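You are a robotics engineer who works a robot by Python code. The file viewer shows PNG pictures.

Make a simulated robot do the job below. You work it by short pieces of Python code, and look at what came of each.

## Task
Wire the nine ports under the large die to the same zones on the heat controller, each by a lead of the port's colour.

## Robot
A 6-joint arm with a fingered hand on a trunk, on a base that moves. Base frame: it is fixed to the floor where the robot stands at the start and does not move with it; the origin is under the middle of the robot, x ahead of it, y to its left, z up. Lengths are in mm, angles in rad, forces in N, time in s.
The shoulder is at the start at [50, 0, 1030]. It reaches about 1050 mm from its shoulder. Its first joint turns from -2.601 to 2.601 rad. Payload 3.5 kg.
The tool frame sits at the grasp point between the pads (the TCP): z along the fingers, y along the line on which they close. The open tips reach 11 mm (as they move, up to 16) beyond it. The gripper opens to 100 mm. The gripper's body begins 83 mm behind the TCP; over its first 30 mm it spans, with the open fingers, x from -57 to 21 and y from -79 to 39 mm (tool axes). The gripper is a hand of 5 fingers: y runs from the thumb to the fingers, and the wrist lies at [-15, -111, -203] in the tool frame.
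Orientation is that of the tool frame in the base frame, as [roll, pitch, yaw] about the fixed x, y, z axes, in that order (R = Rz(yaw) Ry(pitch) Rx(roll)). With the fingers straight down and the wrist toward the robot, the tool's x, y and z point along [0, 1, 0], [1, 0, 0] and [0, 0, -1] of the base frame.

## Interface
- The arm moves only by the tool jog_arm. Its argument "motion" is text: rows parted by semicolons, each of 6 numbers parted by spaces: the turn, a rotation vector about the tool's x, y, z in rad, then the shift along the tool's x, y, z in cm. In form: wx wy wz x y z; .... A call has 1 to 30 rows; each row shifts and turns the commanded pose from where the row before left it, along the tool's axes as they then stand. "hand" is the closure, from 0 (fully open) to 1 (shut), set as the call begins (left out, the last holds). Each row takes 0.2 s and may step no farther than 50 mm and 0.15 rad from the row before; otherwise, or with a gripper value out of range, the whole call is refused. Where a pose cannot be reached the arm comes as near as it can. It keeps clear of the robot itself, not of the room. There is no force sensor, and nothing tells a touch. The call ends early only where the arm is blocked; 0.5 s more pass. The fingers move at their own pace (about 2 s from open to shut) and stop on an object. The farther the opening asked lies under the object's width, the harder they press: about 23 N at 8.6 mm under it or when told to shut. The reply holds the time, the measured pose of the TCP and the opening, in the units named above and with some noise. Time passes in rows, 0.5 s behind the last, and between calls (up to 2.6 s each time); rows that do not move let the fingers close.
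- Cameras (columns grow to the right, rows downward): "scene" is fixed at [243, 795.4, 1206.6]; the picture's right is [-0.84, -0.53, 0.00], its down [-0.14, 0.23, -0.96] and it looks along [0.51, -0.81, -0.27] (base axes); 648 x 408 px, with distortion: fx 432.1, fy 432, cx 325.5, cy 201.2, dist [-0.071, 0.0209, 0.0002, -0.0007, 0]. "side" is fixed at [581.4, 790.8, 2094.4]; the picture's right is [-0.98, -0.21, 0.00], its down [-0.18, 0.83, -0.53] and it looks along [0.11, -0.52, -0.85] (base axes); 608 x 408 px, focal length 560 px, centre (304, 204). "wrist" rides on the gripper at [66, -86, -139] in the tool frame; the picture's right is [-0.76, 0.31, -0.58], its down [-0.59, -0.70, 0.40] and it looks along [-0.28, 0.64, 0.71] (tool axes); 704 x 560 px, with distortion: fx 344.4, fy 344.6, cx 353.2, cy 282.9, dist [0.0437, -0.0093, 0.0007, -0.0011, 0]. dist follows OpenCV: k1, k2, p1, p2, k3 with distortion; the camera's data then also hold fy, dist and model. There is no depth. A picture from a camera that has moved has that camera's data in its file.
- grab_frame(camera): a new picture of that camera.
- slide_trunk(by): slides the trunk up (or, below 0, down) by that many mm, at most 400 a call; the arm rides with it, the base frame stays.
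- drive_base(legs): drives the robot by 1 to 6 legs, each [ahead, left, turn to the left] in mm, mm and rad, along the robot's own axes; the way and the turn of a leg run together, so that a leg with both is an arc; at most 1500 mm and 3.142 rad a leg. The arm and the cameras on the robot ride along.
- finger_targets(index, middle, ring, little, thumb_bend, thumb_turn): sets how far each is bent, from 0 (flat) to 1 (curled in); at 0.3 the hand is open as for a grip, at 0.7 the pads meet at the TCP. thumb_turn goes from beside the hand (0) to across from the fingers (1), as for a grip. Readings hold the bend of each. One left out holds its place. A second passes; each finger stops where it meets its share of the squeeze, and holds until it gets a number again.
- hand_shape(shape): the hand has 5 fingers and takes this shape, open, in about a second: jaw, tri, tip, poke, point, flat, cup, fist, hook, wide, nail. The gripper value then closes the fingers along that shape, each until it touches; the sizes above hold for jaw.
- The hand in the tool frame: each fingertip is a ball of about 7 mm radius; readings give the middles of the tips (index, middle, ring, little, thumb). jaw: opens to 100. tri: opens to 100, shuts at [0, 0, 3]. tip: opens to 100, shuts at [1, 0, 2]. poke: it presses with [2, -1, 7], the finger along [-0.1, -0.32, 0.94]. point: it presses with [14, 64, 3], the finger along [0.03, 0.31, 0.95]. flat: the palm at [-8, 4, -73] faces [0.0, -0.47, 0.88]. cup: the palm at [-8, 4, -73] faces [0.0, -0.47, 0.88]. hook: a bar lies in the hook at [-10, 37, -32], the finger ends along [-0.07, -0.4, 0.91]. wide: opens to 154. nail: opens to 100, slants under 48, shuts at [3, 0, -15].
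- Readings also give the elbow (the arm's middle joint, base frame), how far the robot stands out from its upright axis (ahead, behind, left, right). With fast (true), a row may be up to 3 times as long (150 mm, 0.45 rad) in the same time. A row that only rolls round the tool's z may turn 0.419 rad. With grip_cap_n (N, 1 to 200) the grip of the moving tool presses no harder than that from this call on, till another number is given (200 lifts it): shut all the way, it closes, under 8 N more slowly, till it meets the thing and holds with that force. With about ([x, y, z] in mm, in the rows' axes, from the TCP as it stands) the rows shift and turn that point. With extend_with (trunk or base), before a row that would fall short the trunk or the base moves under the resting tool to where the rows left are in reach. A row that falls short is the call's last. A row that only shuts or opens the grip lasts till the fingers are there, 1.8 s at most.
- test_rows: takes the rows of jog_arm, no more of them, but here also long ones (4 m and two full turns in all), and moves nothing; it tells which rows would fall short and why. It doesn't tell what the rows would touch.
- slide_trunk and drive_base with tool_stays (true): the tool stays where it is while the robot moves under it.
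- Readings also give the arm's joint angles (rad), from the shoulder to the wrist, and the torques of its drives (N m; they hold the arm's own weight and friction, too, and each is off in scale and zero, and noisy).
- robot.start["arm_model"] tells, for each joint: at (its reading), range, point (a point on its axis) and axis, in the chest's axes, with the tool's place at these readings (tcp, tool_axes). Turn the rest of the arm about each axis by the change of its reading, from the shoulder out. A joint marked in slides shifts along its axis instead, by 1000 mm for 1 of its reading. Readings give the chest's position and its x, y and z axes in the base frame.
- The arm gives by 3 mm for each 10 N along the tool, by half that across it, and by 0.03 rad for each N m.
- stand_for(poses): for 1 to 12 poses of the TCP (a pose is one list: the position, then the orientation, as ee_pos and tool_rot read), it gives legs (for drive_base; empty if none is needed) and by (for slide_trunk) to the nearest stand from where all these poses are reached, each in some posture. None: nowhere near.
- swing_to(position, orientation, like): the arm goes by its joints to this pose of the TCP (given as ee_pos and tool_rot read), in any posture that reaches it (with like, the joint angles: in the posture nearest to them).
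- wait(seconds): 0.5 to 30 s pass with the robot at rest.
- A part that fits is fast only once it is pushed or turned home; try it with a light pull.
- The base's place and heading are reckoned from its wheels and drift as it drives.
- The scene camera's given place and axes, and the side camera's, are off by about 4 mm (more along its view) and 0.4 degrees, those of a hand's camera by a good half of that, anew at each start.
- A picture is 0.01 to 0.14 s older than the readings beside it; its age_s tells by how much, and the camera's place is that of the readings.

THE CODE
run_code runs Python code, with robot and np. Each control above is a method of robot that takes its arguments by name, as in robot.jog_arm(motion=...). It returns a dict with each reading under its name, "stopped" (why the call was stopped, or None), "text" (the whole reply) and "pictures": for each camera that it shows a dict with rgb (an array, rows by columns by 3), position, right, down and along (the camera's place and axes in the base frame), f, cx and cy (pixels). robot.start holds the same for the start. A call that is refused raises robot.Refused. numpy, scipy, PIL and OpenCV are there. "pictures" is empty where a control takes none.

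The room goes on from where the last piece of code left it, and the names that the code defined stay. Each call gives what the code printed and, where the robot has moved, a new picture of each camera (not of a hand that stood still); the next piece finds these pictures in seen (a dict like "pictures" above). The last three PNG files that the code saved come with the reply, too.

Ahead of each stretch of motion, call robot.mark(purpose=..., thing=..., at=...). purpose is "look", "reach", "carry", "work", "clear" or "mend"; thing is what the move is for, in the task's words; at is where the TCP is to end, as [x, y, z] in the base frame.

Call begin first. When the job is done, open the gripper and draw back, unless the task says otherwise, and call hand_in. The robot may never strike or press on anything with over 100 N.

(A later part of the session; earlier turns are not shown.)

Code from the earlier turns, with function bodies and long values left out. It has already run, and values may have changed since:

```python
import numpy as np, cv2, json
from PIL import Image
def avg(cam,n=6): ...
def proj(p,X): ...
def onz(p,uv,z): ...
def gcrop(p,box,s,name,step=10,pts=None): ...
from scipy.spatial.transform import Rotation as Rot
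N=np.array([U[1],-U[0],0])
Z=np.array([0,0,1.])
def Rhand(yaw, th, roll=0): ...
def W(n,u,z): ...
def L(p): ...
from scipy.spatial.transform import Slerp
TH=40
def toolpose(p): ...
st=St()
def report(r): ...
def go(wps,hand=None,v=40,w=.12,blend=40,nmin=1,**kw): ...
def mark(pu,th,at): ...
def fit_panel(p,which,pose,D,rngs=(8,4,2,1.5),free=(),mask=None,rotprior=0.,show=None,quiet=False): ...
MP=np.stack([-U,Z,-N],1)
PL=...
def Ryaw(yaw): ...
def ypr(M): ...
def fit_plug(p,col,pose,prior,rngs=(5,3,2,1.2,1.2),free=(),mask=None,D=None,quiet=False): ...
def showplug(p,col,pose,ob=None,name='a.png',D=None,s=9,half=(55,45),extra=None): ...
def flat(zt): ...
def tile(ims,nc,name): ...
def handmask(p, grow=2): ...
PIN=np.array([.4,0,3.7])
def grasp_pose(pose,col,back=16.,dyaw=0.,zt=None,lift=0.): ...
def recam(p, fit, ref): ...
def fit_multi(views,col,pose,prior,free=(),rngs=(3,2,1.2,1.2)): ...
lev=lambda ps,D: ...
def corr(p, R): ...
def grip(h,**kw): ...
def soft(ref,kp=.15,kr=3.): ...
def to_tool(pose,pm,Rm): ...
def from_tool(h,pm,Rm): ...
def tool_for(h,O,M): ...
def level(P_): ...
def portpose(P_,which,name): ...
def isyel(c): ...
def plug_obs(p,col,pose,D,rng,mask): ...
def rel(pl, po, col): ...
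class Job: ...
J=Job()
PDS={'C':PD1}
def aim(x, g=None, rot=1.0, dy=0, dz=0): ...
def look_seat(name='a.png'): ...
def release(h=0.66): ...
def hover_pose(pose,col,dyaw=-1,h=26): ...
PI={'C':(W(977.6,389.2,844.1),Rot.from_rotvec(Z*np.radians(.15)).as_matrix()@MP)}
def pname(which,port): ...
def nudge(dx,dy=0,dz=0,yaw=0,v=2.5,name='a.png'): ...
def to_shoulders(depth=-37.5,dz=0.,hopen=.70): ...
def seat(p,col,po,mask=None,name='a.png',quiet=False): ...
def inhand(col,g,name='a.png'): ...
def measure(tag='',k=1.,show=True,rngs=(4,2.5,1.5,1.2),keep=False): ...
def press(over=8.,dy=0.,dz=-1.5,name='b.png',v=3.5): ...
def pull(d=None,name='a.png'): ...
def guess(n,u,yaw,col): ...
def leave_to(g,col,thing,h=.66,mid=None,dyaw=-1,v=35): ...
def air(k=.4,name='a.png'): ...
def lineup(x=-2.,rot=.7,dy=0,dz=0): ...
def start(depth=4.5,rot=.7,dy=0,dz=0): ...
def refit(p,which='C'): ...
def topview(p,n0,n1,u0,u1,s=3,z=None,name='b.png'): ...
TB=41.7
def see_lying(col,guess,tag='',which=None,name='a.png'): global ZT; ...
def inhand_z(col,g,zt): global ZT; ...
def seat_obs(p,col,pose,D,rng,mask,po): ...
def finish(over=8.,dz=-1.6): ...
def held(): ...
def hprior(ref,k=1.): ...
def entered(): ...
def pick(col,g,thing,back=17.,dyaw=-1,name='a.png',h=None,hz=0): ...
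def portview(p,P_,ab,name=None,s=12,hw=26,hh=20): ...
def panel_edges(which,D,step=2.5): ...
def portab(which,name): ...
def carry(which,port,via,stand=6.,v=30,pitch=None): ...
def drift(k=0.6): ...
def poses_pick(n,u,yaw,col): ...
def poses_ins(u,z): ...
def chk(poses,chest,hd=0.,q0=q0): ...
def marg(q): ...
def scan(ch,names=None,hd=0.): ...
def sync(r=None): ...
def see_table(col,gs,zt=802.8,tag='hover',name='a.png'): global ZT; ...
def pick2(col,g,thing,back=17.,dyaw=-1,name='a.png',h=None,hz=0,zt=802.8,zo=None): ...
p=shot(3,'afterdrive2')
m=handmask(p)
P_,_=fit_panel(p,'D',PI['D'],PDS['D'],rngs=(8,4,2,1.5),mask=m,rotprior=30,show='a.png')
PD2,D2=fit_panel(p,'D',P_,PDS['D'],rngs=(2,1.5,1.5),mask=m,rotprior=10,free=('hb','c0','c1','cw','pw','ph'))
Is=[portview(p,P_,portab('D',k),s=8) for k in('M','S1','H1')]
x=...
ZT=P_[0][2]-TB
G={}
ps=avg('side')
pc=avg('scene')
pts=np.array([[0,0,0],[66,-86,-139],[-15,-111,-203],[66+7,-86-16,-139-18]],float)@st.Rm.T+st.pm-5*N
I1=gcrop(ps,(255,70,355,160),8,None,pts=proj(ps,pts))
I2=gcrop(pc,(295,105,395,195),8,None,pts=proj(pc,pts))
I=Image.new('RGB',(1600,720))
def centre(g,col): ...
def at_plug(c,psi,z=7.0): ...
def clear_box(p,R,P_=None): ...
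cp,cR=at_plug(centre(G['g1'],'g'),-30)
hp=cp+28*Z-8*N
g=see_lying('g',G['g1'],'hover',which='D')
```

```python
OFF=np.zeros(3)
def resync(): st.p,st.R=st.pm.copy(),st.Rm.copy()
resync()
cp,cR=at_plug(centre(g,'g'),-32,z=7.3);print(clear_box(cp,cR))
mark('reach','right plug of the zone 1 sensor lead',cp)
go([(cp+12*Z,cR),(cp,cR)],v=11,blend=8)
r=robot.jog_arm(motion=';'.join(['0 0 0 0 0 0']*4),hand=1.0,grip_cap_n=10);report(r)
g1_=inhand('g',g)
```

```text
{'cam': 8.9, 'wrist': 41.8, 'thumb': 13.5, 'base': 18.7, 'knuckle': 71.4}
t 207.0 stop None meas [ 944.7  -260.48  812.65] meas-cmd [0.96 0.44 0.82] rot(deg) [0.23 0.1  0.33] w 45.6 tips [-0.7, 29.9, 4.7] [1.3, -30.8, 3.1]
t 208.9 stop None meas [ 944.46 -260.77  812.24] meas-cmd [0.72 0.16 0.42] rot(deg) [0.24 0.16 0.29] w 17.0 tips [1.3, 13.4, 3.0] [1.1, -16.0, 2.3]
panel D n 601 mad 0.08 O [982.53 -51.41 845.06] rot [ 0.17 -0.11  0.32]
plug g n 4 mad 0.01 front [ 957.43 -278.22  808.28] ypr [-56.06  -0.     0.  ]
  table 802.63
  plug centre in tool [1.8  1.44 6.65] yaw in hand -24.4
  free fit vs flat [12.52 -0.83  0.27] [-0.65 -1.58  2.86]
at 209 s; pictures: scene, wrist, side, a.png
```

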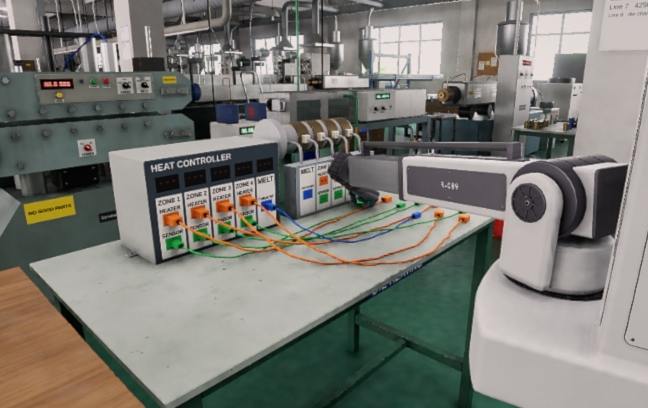

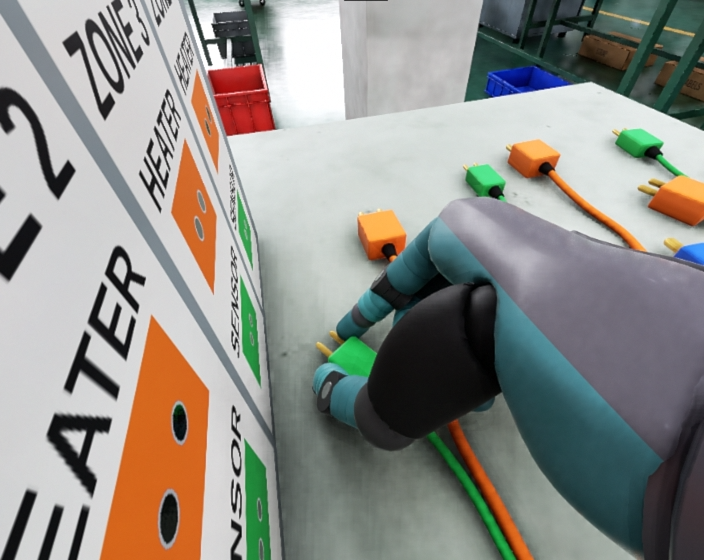

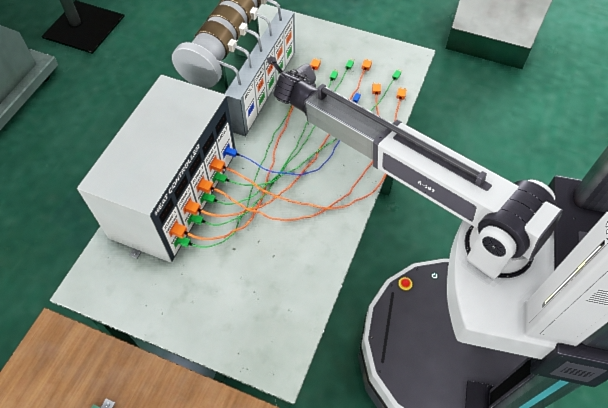

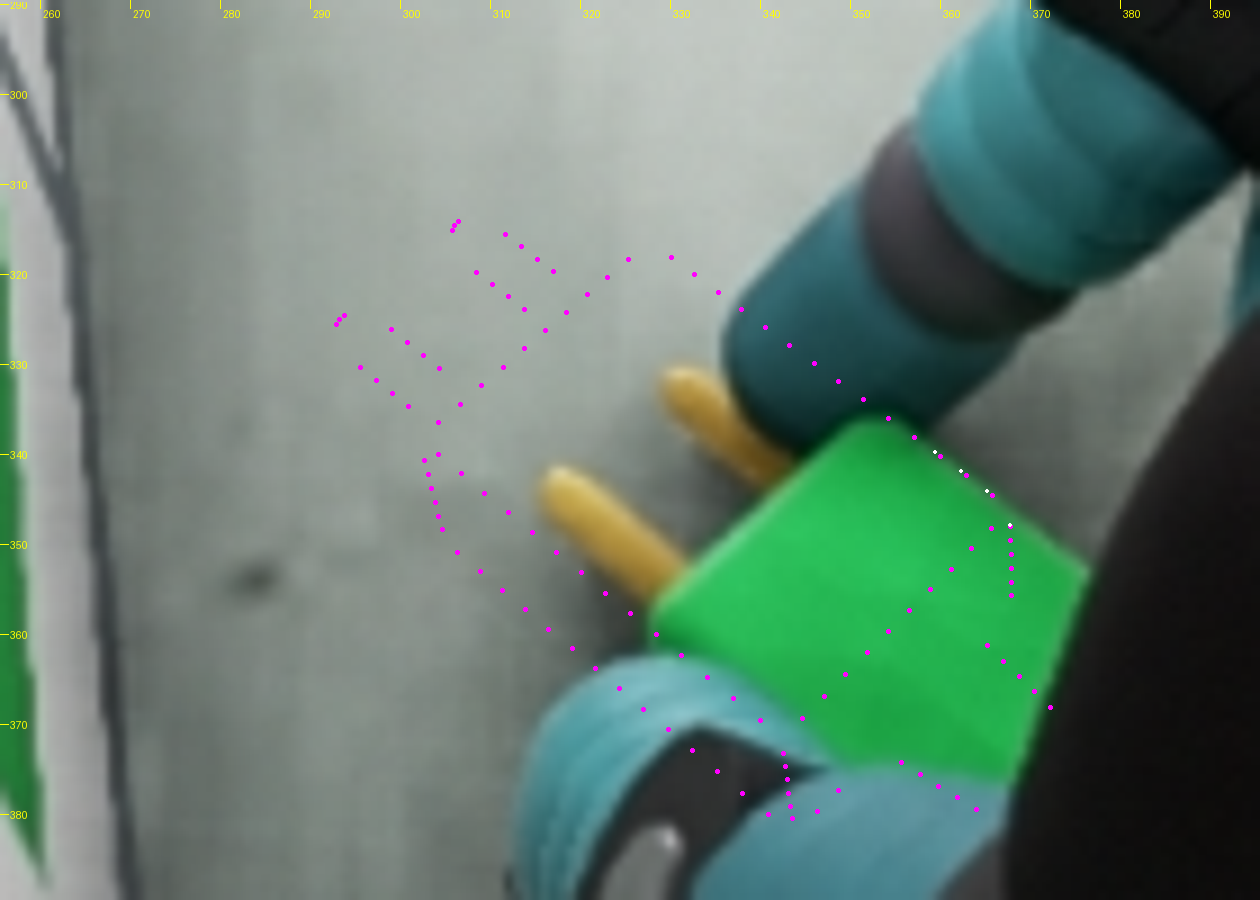

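```python
p=J.img
def guess_px(p,col,a,b):
    # a,b: pixels of the top front corners, left and right seen from the cord
    A=np.ravel(onz(p,a,ZT+PL[col]['H']));B=np.ravel(onz(p,b,ZT+PL[col]['H']));s=A-B;s/=np.linalg.norm(s);d=np.cross(s,Z)
    O=(A+B)/2;O[2]=ZT+PL[col]['H']/2;return O,np.stack([d,s,Z],1)
gs=guess_px(p,'g',(327,358),(353,334));print(L(gs[0]),ypr(gs[1]))
g1_,_,ob=fit_plug(p,'g',gs,flat(ZT),mask=handmask(p),rngs=(3,2,1.2));showplug(p,'g',g1_,ob,name='a.png',half=(70,50))
gf,_,_=fit_plug(p,'g',g1_,soft(g1_,.05,1),mask=handmask(p),rngs=(2,1.5,1.2),quiet=True);print('  free fit vs flat',*rel(gf,g1_,'g'))
pm,Rm=toolpose(p)
for t in (0,4): print(g1_[1].T@(pm+Rm@np.array(st.r['fingertips'][t])-g1_[0]))
topview(p,800,1000,-380,-150,s=4,z=ZT,name='b.png')
```

```text
[ 946.81 -262.92  808.28] [-56.67   0.     0.  ]
plug g n 37 mad 0.15 front [ 947.27 -263.5   808.28] ypr [-57.38   0.     0.  ]
  free fit vs flat [14.26 -0.93 -2.87] [0.84 0.58 3.12]
[  4.61 -11.71   2.46]
[-8.67 14.53  2.94]
at 209 s; pictures: a.png, b.png
```

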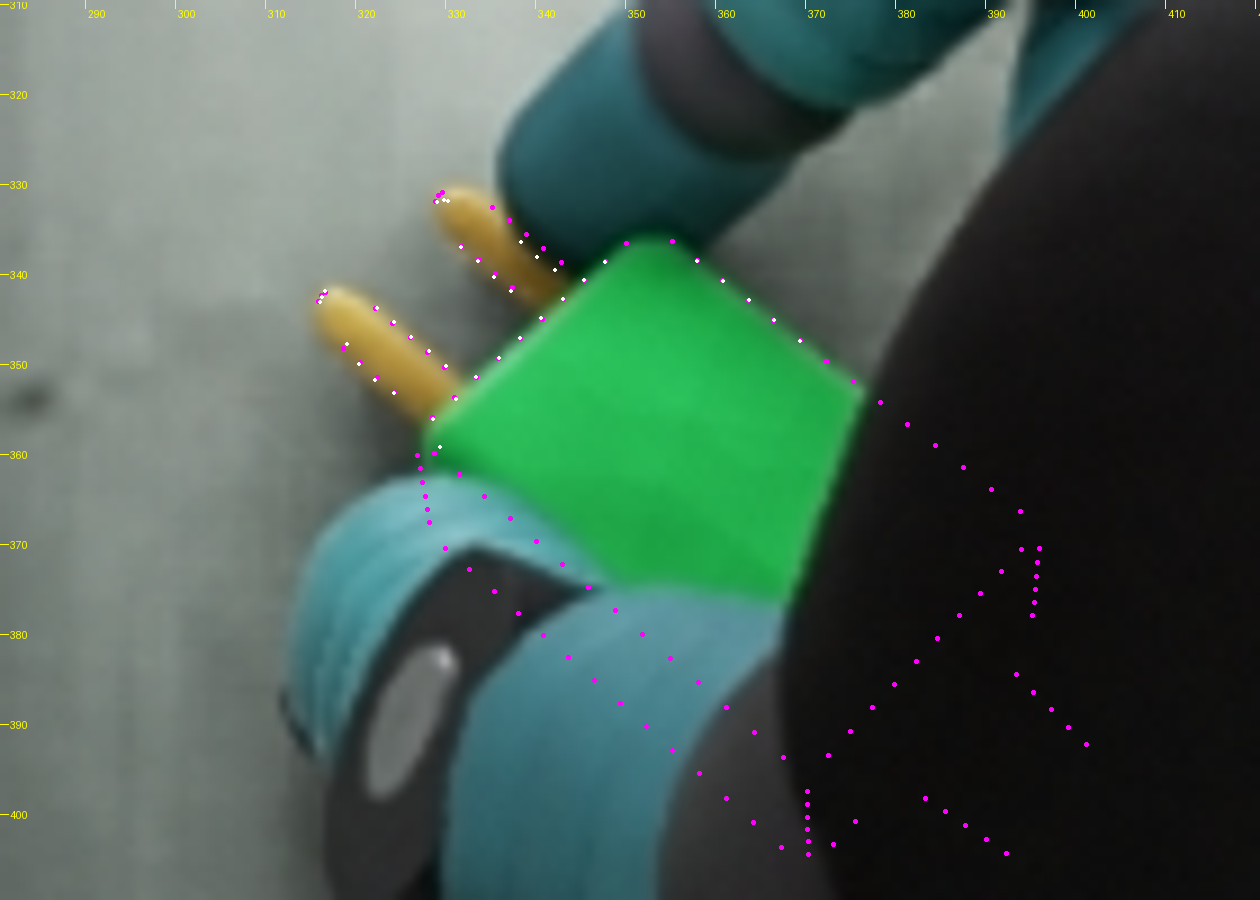

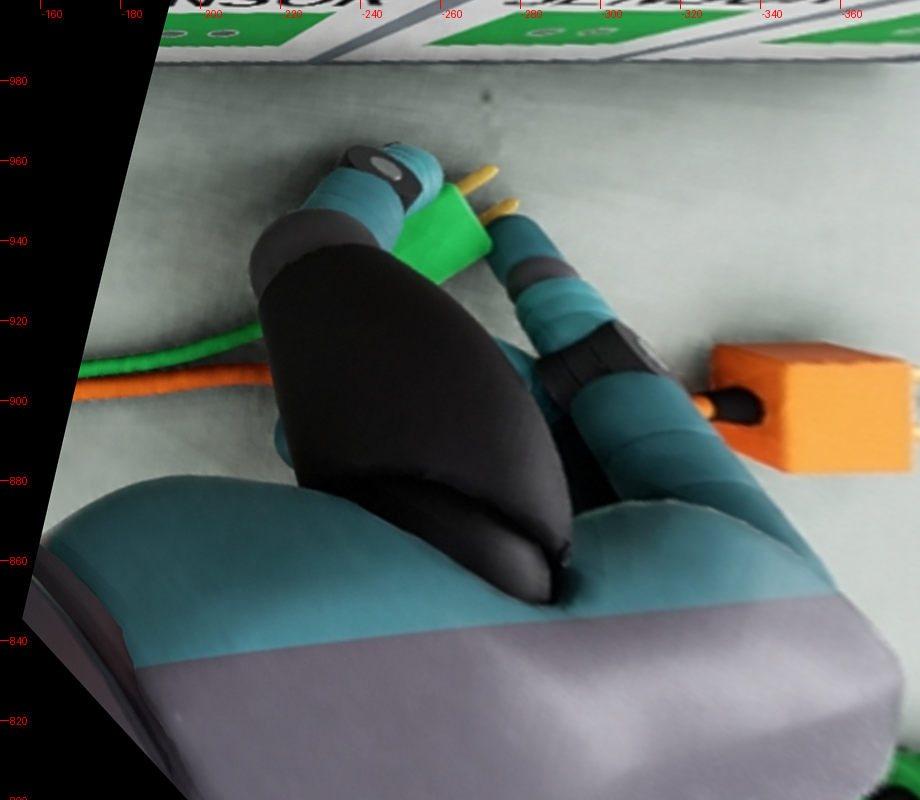

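```python
J.H=to_tool(g1_,pm,Rm)
gt=(W(945,-250,g1_[0][2]),Ryaw(-28))
tp,tR=tool_for(J.H,*gt);print(L(tp),ypr(tR),clear_box(tp,tR))
tp,tR=corr(tp,tR);tp[2]=st.p[2]
mark('carry','right plug of the zone 1 sensor lead, turned out from the box',tp)
Rmid=Slerp([0,1],Rot.from_matrix([st.R,tR]))(.5).as_matrix()
go([((st.p+tp)/2+5*Z,Rmid),(tp,tR)],v=10,w=.11,blend=8)
mark('reach','right plug of the zone 1 sensor lead',tp)
r=robot.jog_arm(motion='0 0 0 0 0 0',hand=.64,grip_cap_n=200);report(r)
g=see_lying('g',gt,'reset',which='D')
topview(J.img,800,1000,-380,-150,s=4,z=ZT,name='b.png')
```

```text
[ 941.2  -249.    812.24] [  -2.42  -39.74 -179.85] {'cam': 63.6, 'wrist': 120.3, 'thumb': 48.1, 'base': 60.1, 'knuckle': 59.2}
t 210.8 stop None meas [ 940.57 -250.43  814.39] meas-cmd [ 0.08 -1.27  2.56] rot(deg) [-0.38 -0.15  0.29] w 4.4 tips [2.6, 7.9, 1.2] [1.9, -10.6, 2.0]
t 213.2 stop None meas [ 941.17 -250.53  812.33] meas-cmd [ 0.68 -1.38  0.5 ] rot(deg) [-0.21 -0.17  0.14] w 33.5 tips [0.7, 25.2, 4.0] [0.2, -29.3, 2.7]
panel D n 688 mad 0.09 O [982.07 -52.02 844.35] rot [ 0.2  -0.12  0.31]
plug g n 24 mad 0.35 front [ 937.43 -248.43  807.54] ypr [-14.76  -0.    -0.  ]
  table 801.89
at 213 s; pictures: scene, wrist, side, a.png, b.png
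```

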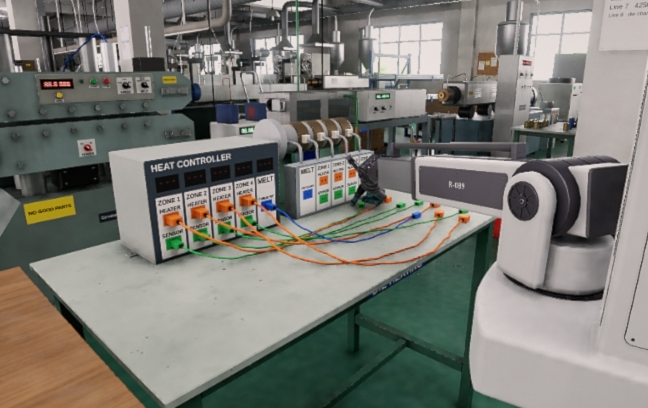

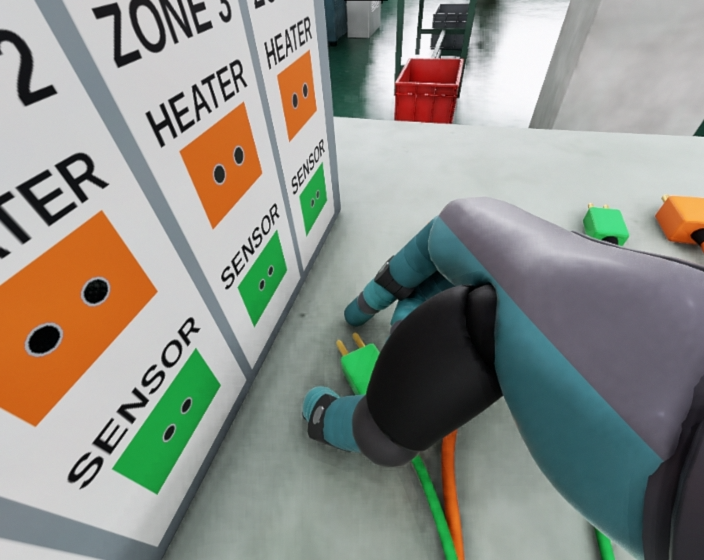

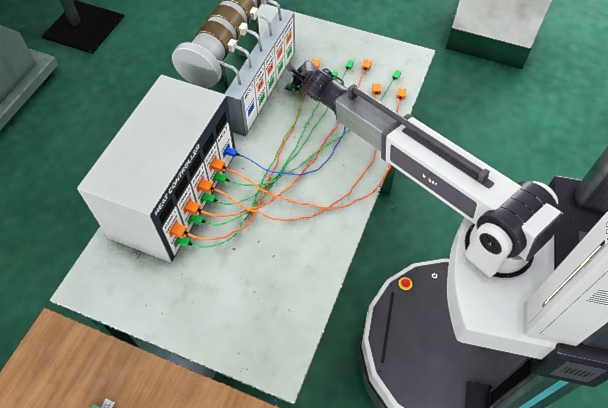

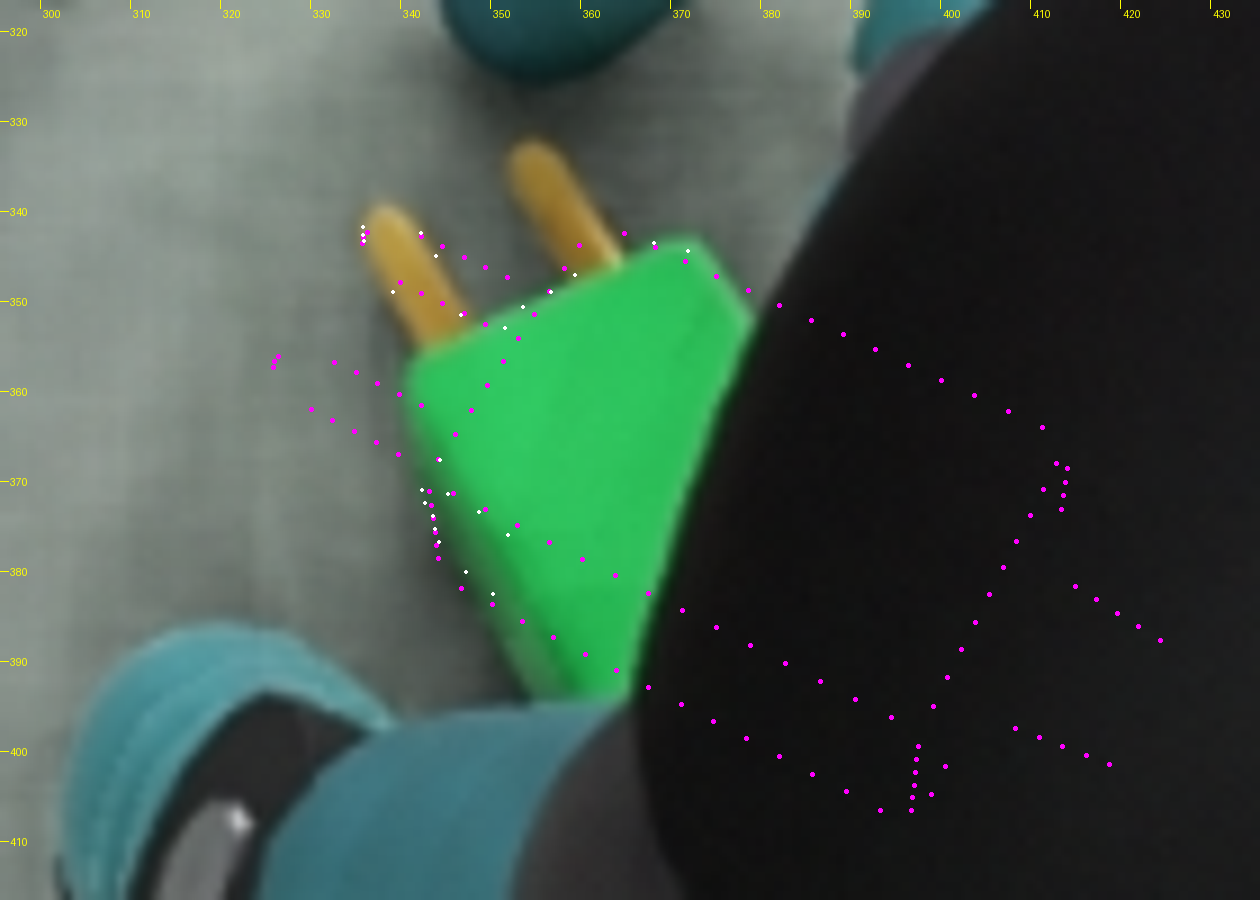

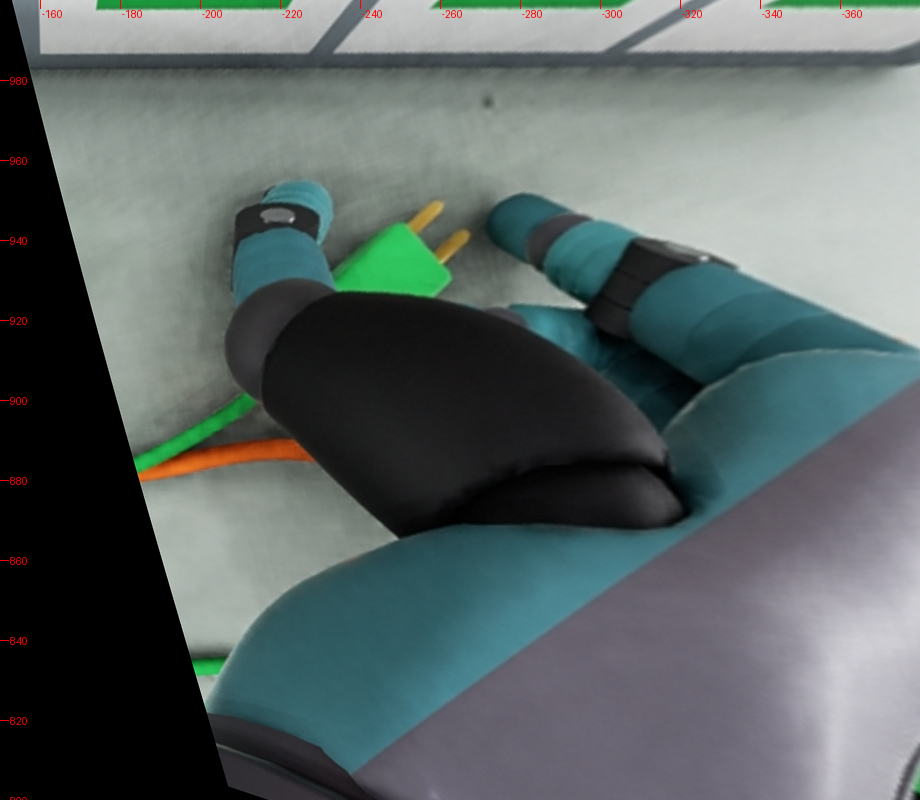

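```python
p=J.img;gs=guess_px(p,'g',(340,357),(372,342));print(L(gs[0]),ypr(gs[1]))
g,_,ob=fit_plug(p,'g',gs,flat(ZT),mask=handmask(p),rngs=(3,2,1.2));showplug(p,'g',g,ob,name='b.png',half=(70,50))
yw=ypr(g[1])[0];psi=max(yw-1,-45)
gp,gR=grasp_pose(g,'g',back=17,dyaw=psi-yw,lift=-1.0);print(L(gp),psi,clear_box(gp,gR))
Rmid=Slerp([0,1],Rot.from_matrix([st.Rm,gR]))(.5).as_matrix()
th0=st.pm+st.Rm@np.array([0,-28,3]);th1=gp+gR@np.array([0,-28,3]);pmid=(th0+th1)/2-Rmid@np.array([0,-28,3])
print(L(th0),L(th1),L(pmid+Rmid@np.array([0,26,4])),L(gp+gR@np.array([0,26,4])))
```

```text
[ 936.13 -251.59  807.54] [-47.34   0.     0.  ]
plug g n 51 mad 0.24 front [ 936.3  -252.13  807.54] ypr [-46.77   0.    -0.  ]
[ 922.76 -237.84  810.97] -45 {'cam': 7.4, 'wrist': 23.0, 'thumb': 20.9, 'base': 21.7, 'knuckle': 95.3}
[ 944.31 -222.66  809.88] [ 943.92 -219.41  808.67] [ 922.97 -270.72  808.65] [ 906.19 -258.05  807.9 ]
at 213 s; pictures: b.png
```

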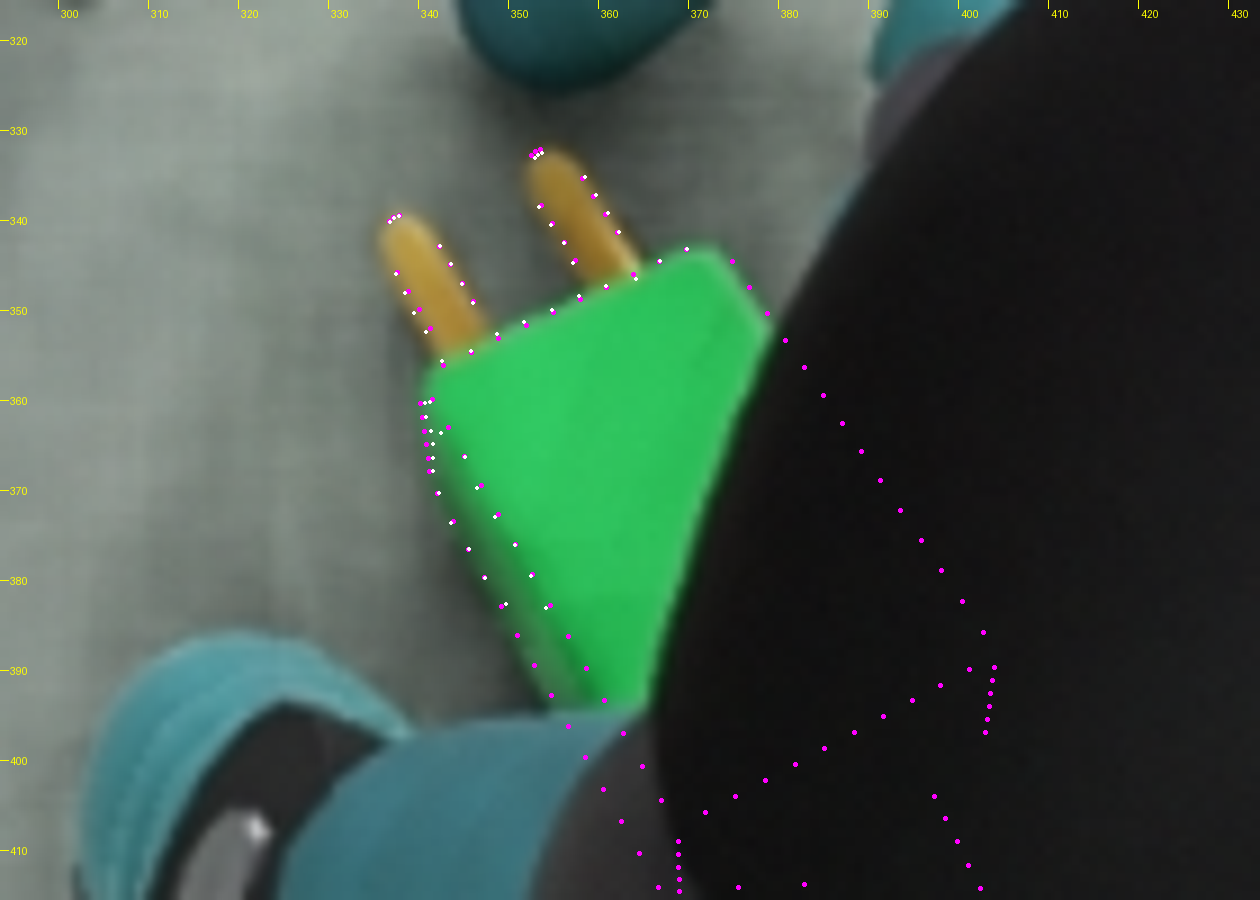

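```python
resync();mark('reach','right plug of the zone 1 sensor lead',gp)
go([(pmid+7*Z,Rmid),(gp+4*Z,gR),(gp-0.6*Z,gR)],v=10,w=.12,blend=5)
r=robot.jog_arm(motion=';'.join(['0 0 0 0 0 0']*5),hand=1.0);report(r)
g1_=inhand('g',g);pm,Rm=toolpose(J.img)
print('  tips above table',[round(float((pm+Rm@np.array(r['fingertips'][t]))[2]-ZT),1) for t in(0,4)],held())
```

```text
t 215.3 stop None meas [ 922.72 -236.98  812.11] meas-cmd [-0.04  0.86  1.74] rot(deg) [ 0.06  0.01 -0.12] w 32.1 tips [0.7, 25.2, 4.0] [2.2, -25.9, 3.0]
t 217.8 stop None meas [ 922.27 -236.53  809.69] meas-cmd [-0.49  1.31 -0.68] rot(deg) [-0.09  0.27 -0.21] w 17.4 tips [1.6, 12.6, 3.4] [2.6, -14.2, 2.5]
panel D n 614 mad 0.09 O [982.08 -51.13 843.6 ] rot [ 0.03 -0.21  0.31]
plug g n 70 mad 0.30 front [ 935.65 -251.21  807.27] ypr [-49.29  -0.     0.  ]
  table 801.62
  plug centre in tool [ 1.44 -0.31  4.35] yaw in hand -4.1
  free fit vs flat [12.8   0.63  1.44] [ 1.16 -2.19  6.56]
  tip distance 26.8
  tips above table [6.5, 7.8] True
at 218 s; pictures: scene, wrist, side, a.png
```

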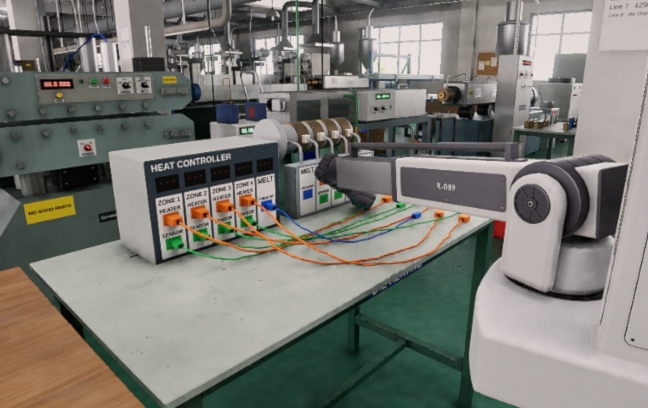

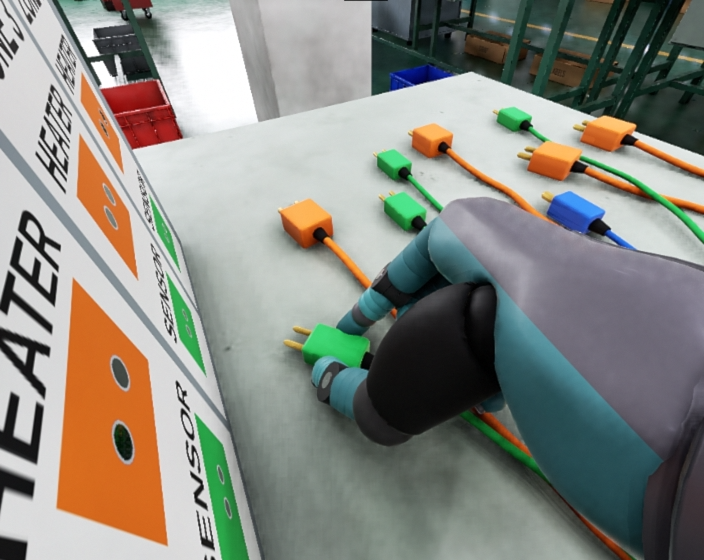

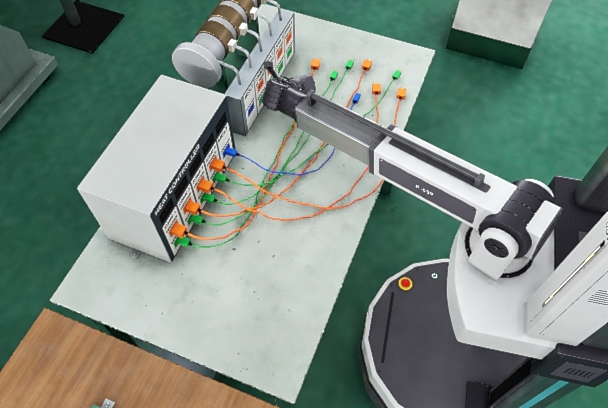

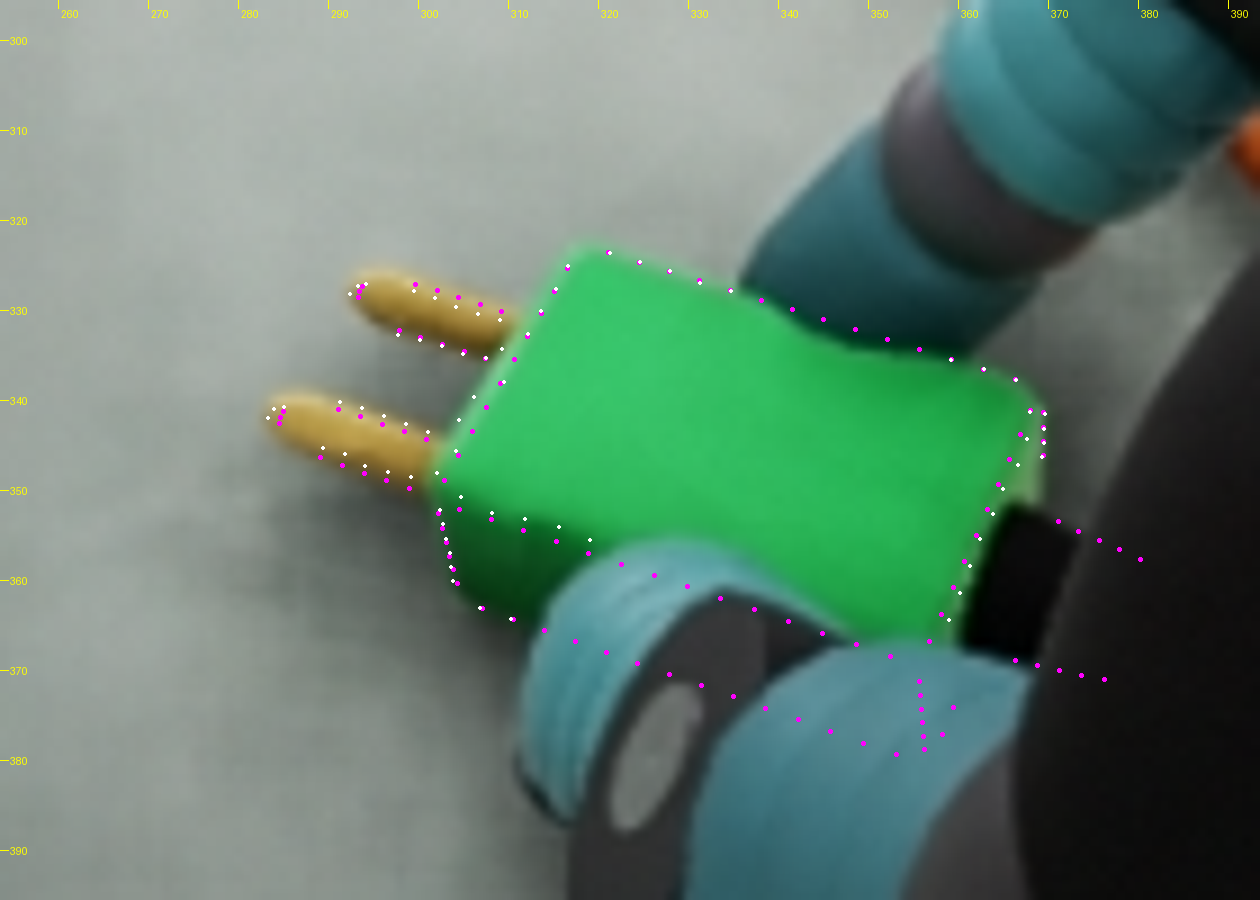

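```python
gf,_,_=fit_plug(J.img,'g',g1_,soft(g1_,.3,1),mask=handmask(J.img),rngs=(2,1.5,1.2),quiet=True);print(rel(gf,g1_,'g'))
J.H=to_tool(gf,pm,Rm);print(J.H[0]-16*J.H[1][:,0])
PI['D']=(W(982.2,-51.8,844.2),Rot.from_rotvec(np.radians(W(.1,-.15,.31))).as_matrix()@MP)
resync()
t,a=carry('D','S1',via=lambda tp,tR:[(st.p+35*Z-10*N,st.R),(W(905,-175,880),Rhand(-15,TH)),(tp-20*N+8*Z,tR)],stand=7,v=28)
```

```text
(array([12.87,  0.55,  1.28]), array([ 1.23, -2.28,  6.42]))
[ 1.51 -0.23  4.25]
t 220.5 stop None meas [ 942.63 -121.    846.56] meas-cmd [-0.27  1.16  0.11] rot(deg) [ 0.14 -0.09  0.03] w 15.1 tips [1.6, 12.6, 3.4] [3.0, -14.5, 3.0]
panel D n 1225 mad 0.12 O [982.75 -51.71 843.67] rot [ 0.18 -0.09  0.24]
  tip [-7.05  1.59  0.74] ypr [-0.46 -0.23 -2.08] | free [-6.9   1.36  0.44] [-0.31 -0.62 -3.48] | carried [-7.73  1.09  0.78] n 71
at 220 s; pictures: scene, wrist, side, a.png
```

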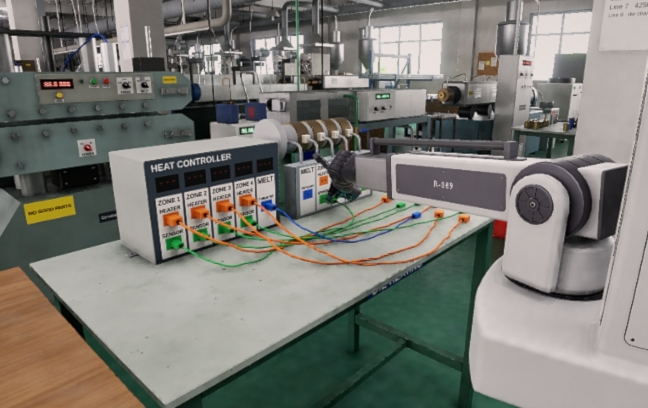

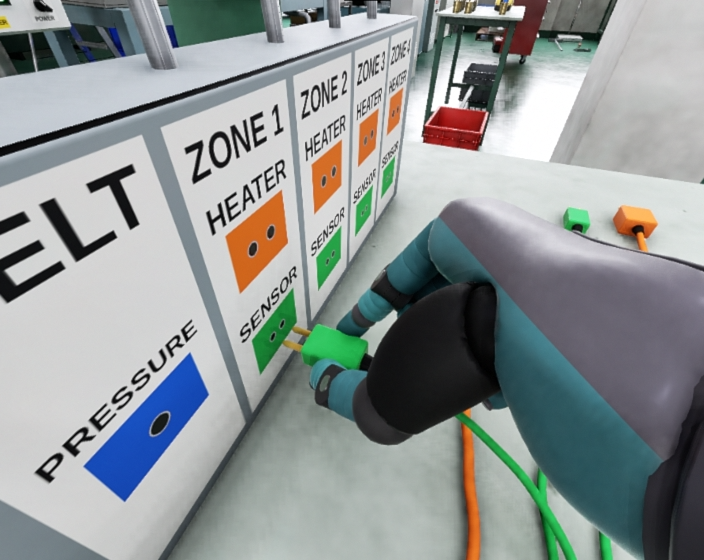

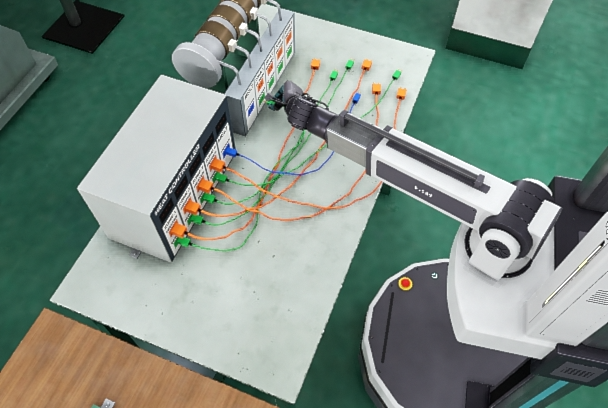

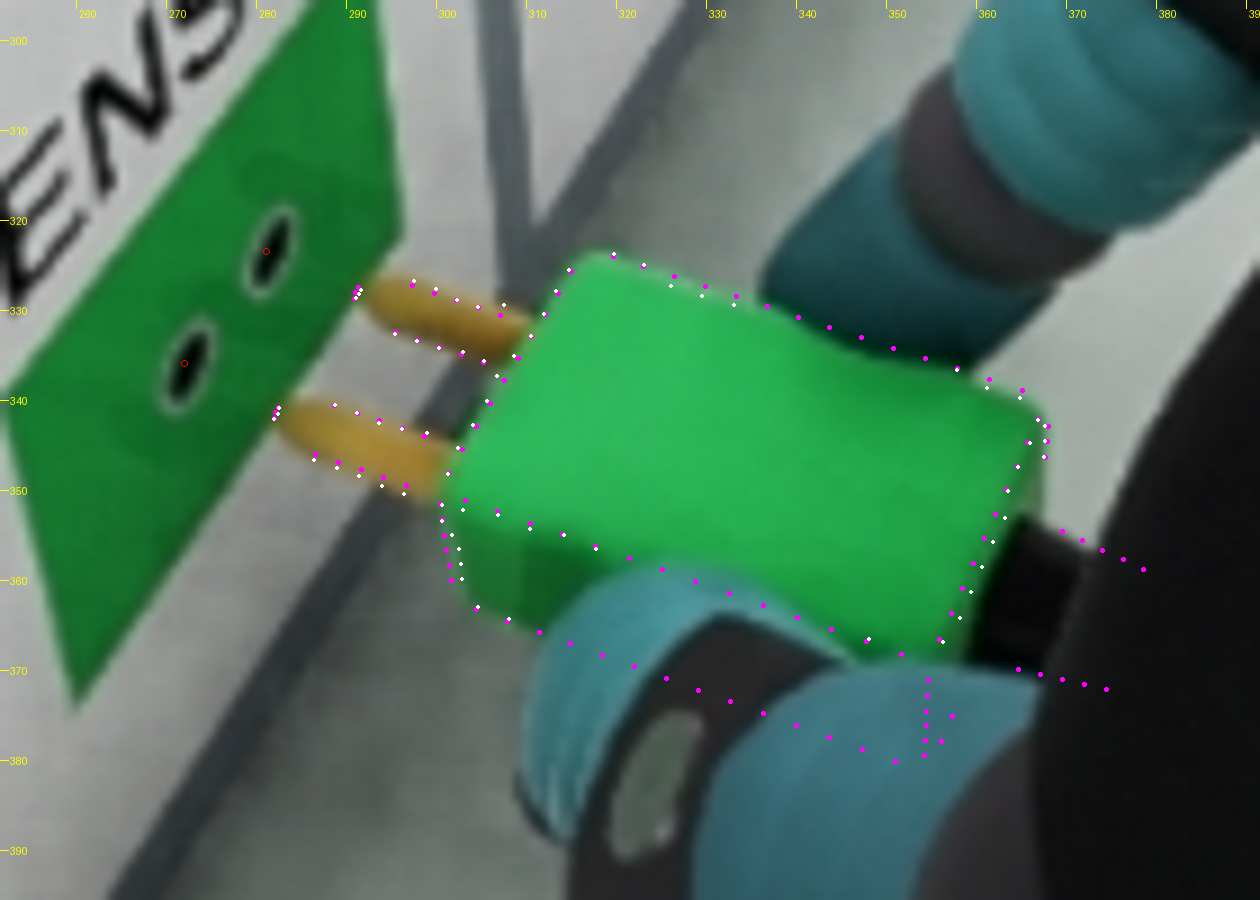

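```python
t,a=start(5,rot=.8);print(entered())
```

```text
t 222.0 stop None meas [ 953.49 -123.64  847.42] meas-cmd [-1.48  0.35  1.61] rot(deg) [ 0.27 -0.01  0.21] w 14.2 tips [2.2, 13.1, 3.1] [3.7, -15.1, 2.0]
[-0.49, 26.17, -1.87, 0.35, -0.67, 0.75, -0.02]
panel D n 1188 mad 0.11 O [982.21 -51.65 844.58] rot [ 0.1  -0.09  0.3 ]
  tip [3.77 0.22 0.97] ypr [ 2.57 -0.91 -0.33] | free [3.62 0.99 2.17] [ 3.66 -2.73  0.2 ] | carried [ 4.26 -0.76  0.45] n 62
True
at 222 s; pictures: scene, wrist, side, a.png
```

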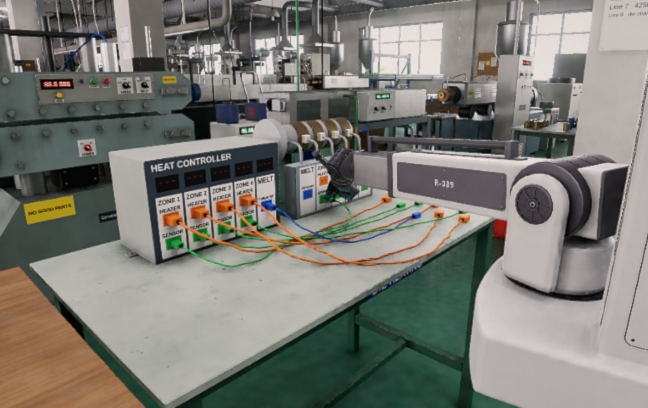

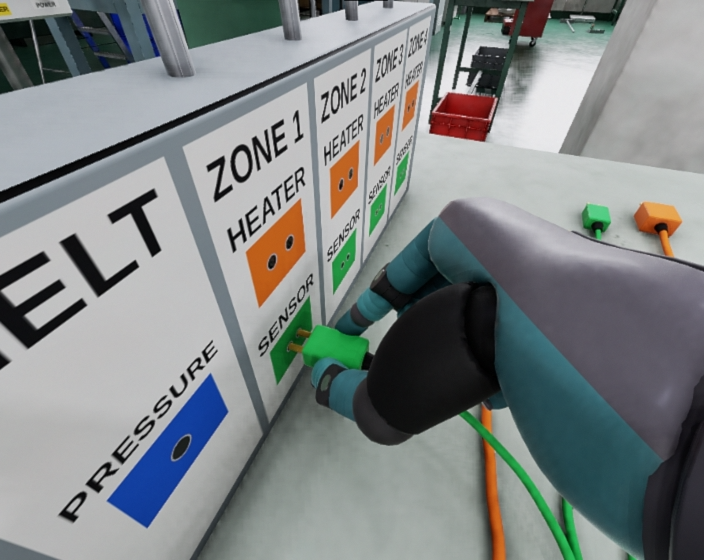

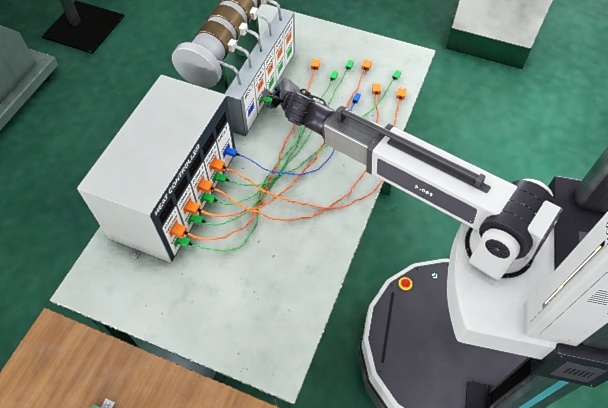

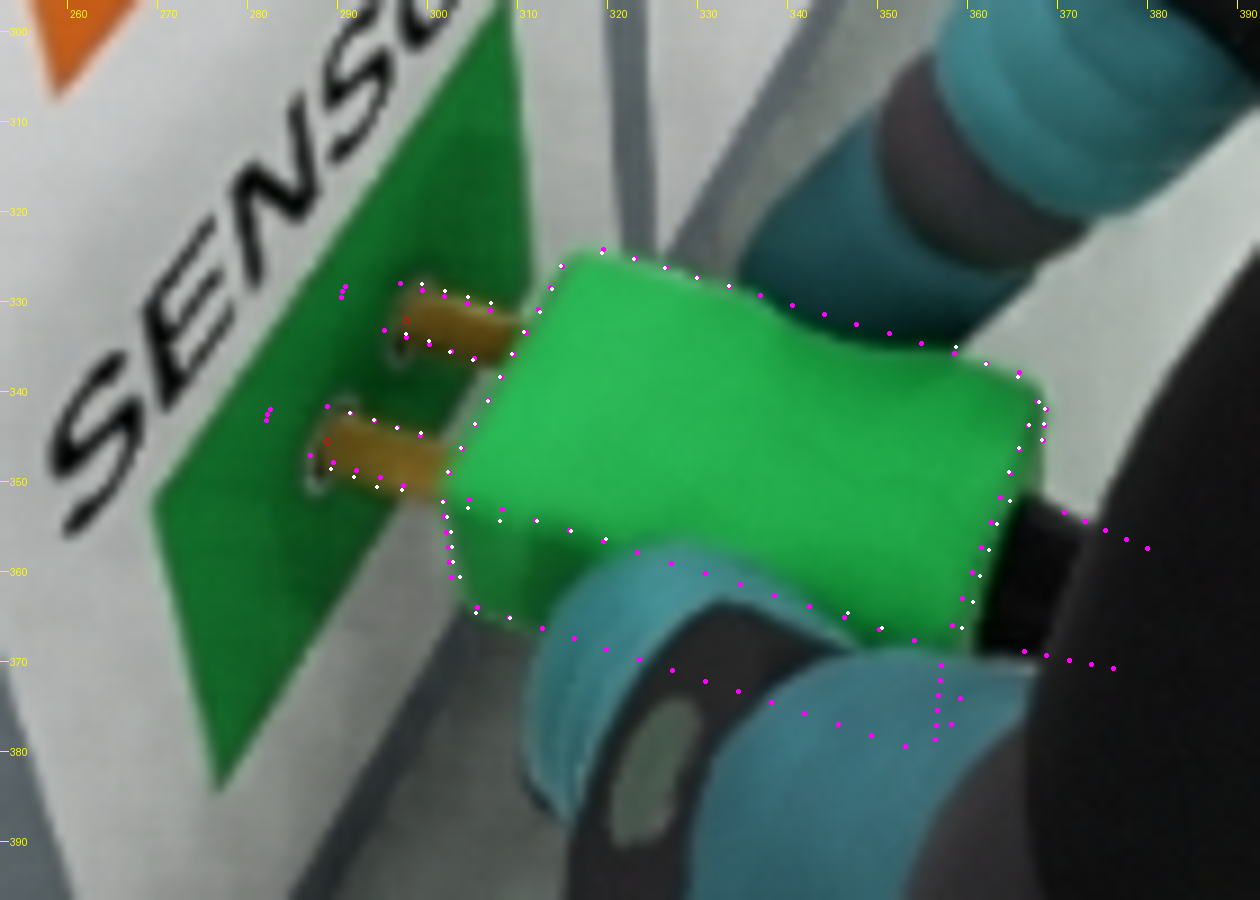

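```python
finish(over=8.,dz=-1.5)
```

```text
t 223.9 stop None meas [ 965.53 -121.99  846.15] meas-cmd [-6.56 -0.27  1.82] rot(deg) [ 0.26  0.11 -0.22] w 12.6 tips [0.9, 13.6, 3.3] [0.0, -13.0, 1.7]
  seat gap -0.14 yz [-0.1   0.06] ypr [ 0.27 -0.49  0.52] score 26
  hand depth -16.65 torques [-4.16, 28.46, -1.74, 16.67, -0.26, 2.22, 0.03]
t 225.2 stop None meas [ 963.87 -121.95  845.59] meas-cmd [ 2.08  0.89 -0.23] rot(deg) [ 0.25 -0.07  0.19] w 17.2 tips [0.9, 13.6, 3.3] [2.1, -12.9, 1.6]
  seat gap 0.02 yz [-0.07  0.07] ypr [-0.17 -1.18  0.16] score 30
  hand depth -18.76 torques [-0.18, 22.81, -1.75, -8.58, -0.6, -0.3, -0.41]
at 225 s; pictures: scene, wrist, side, b.png, a.png
```

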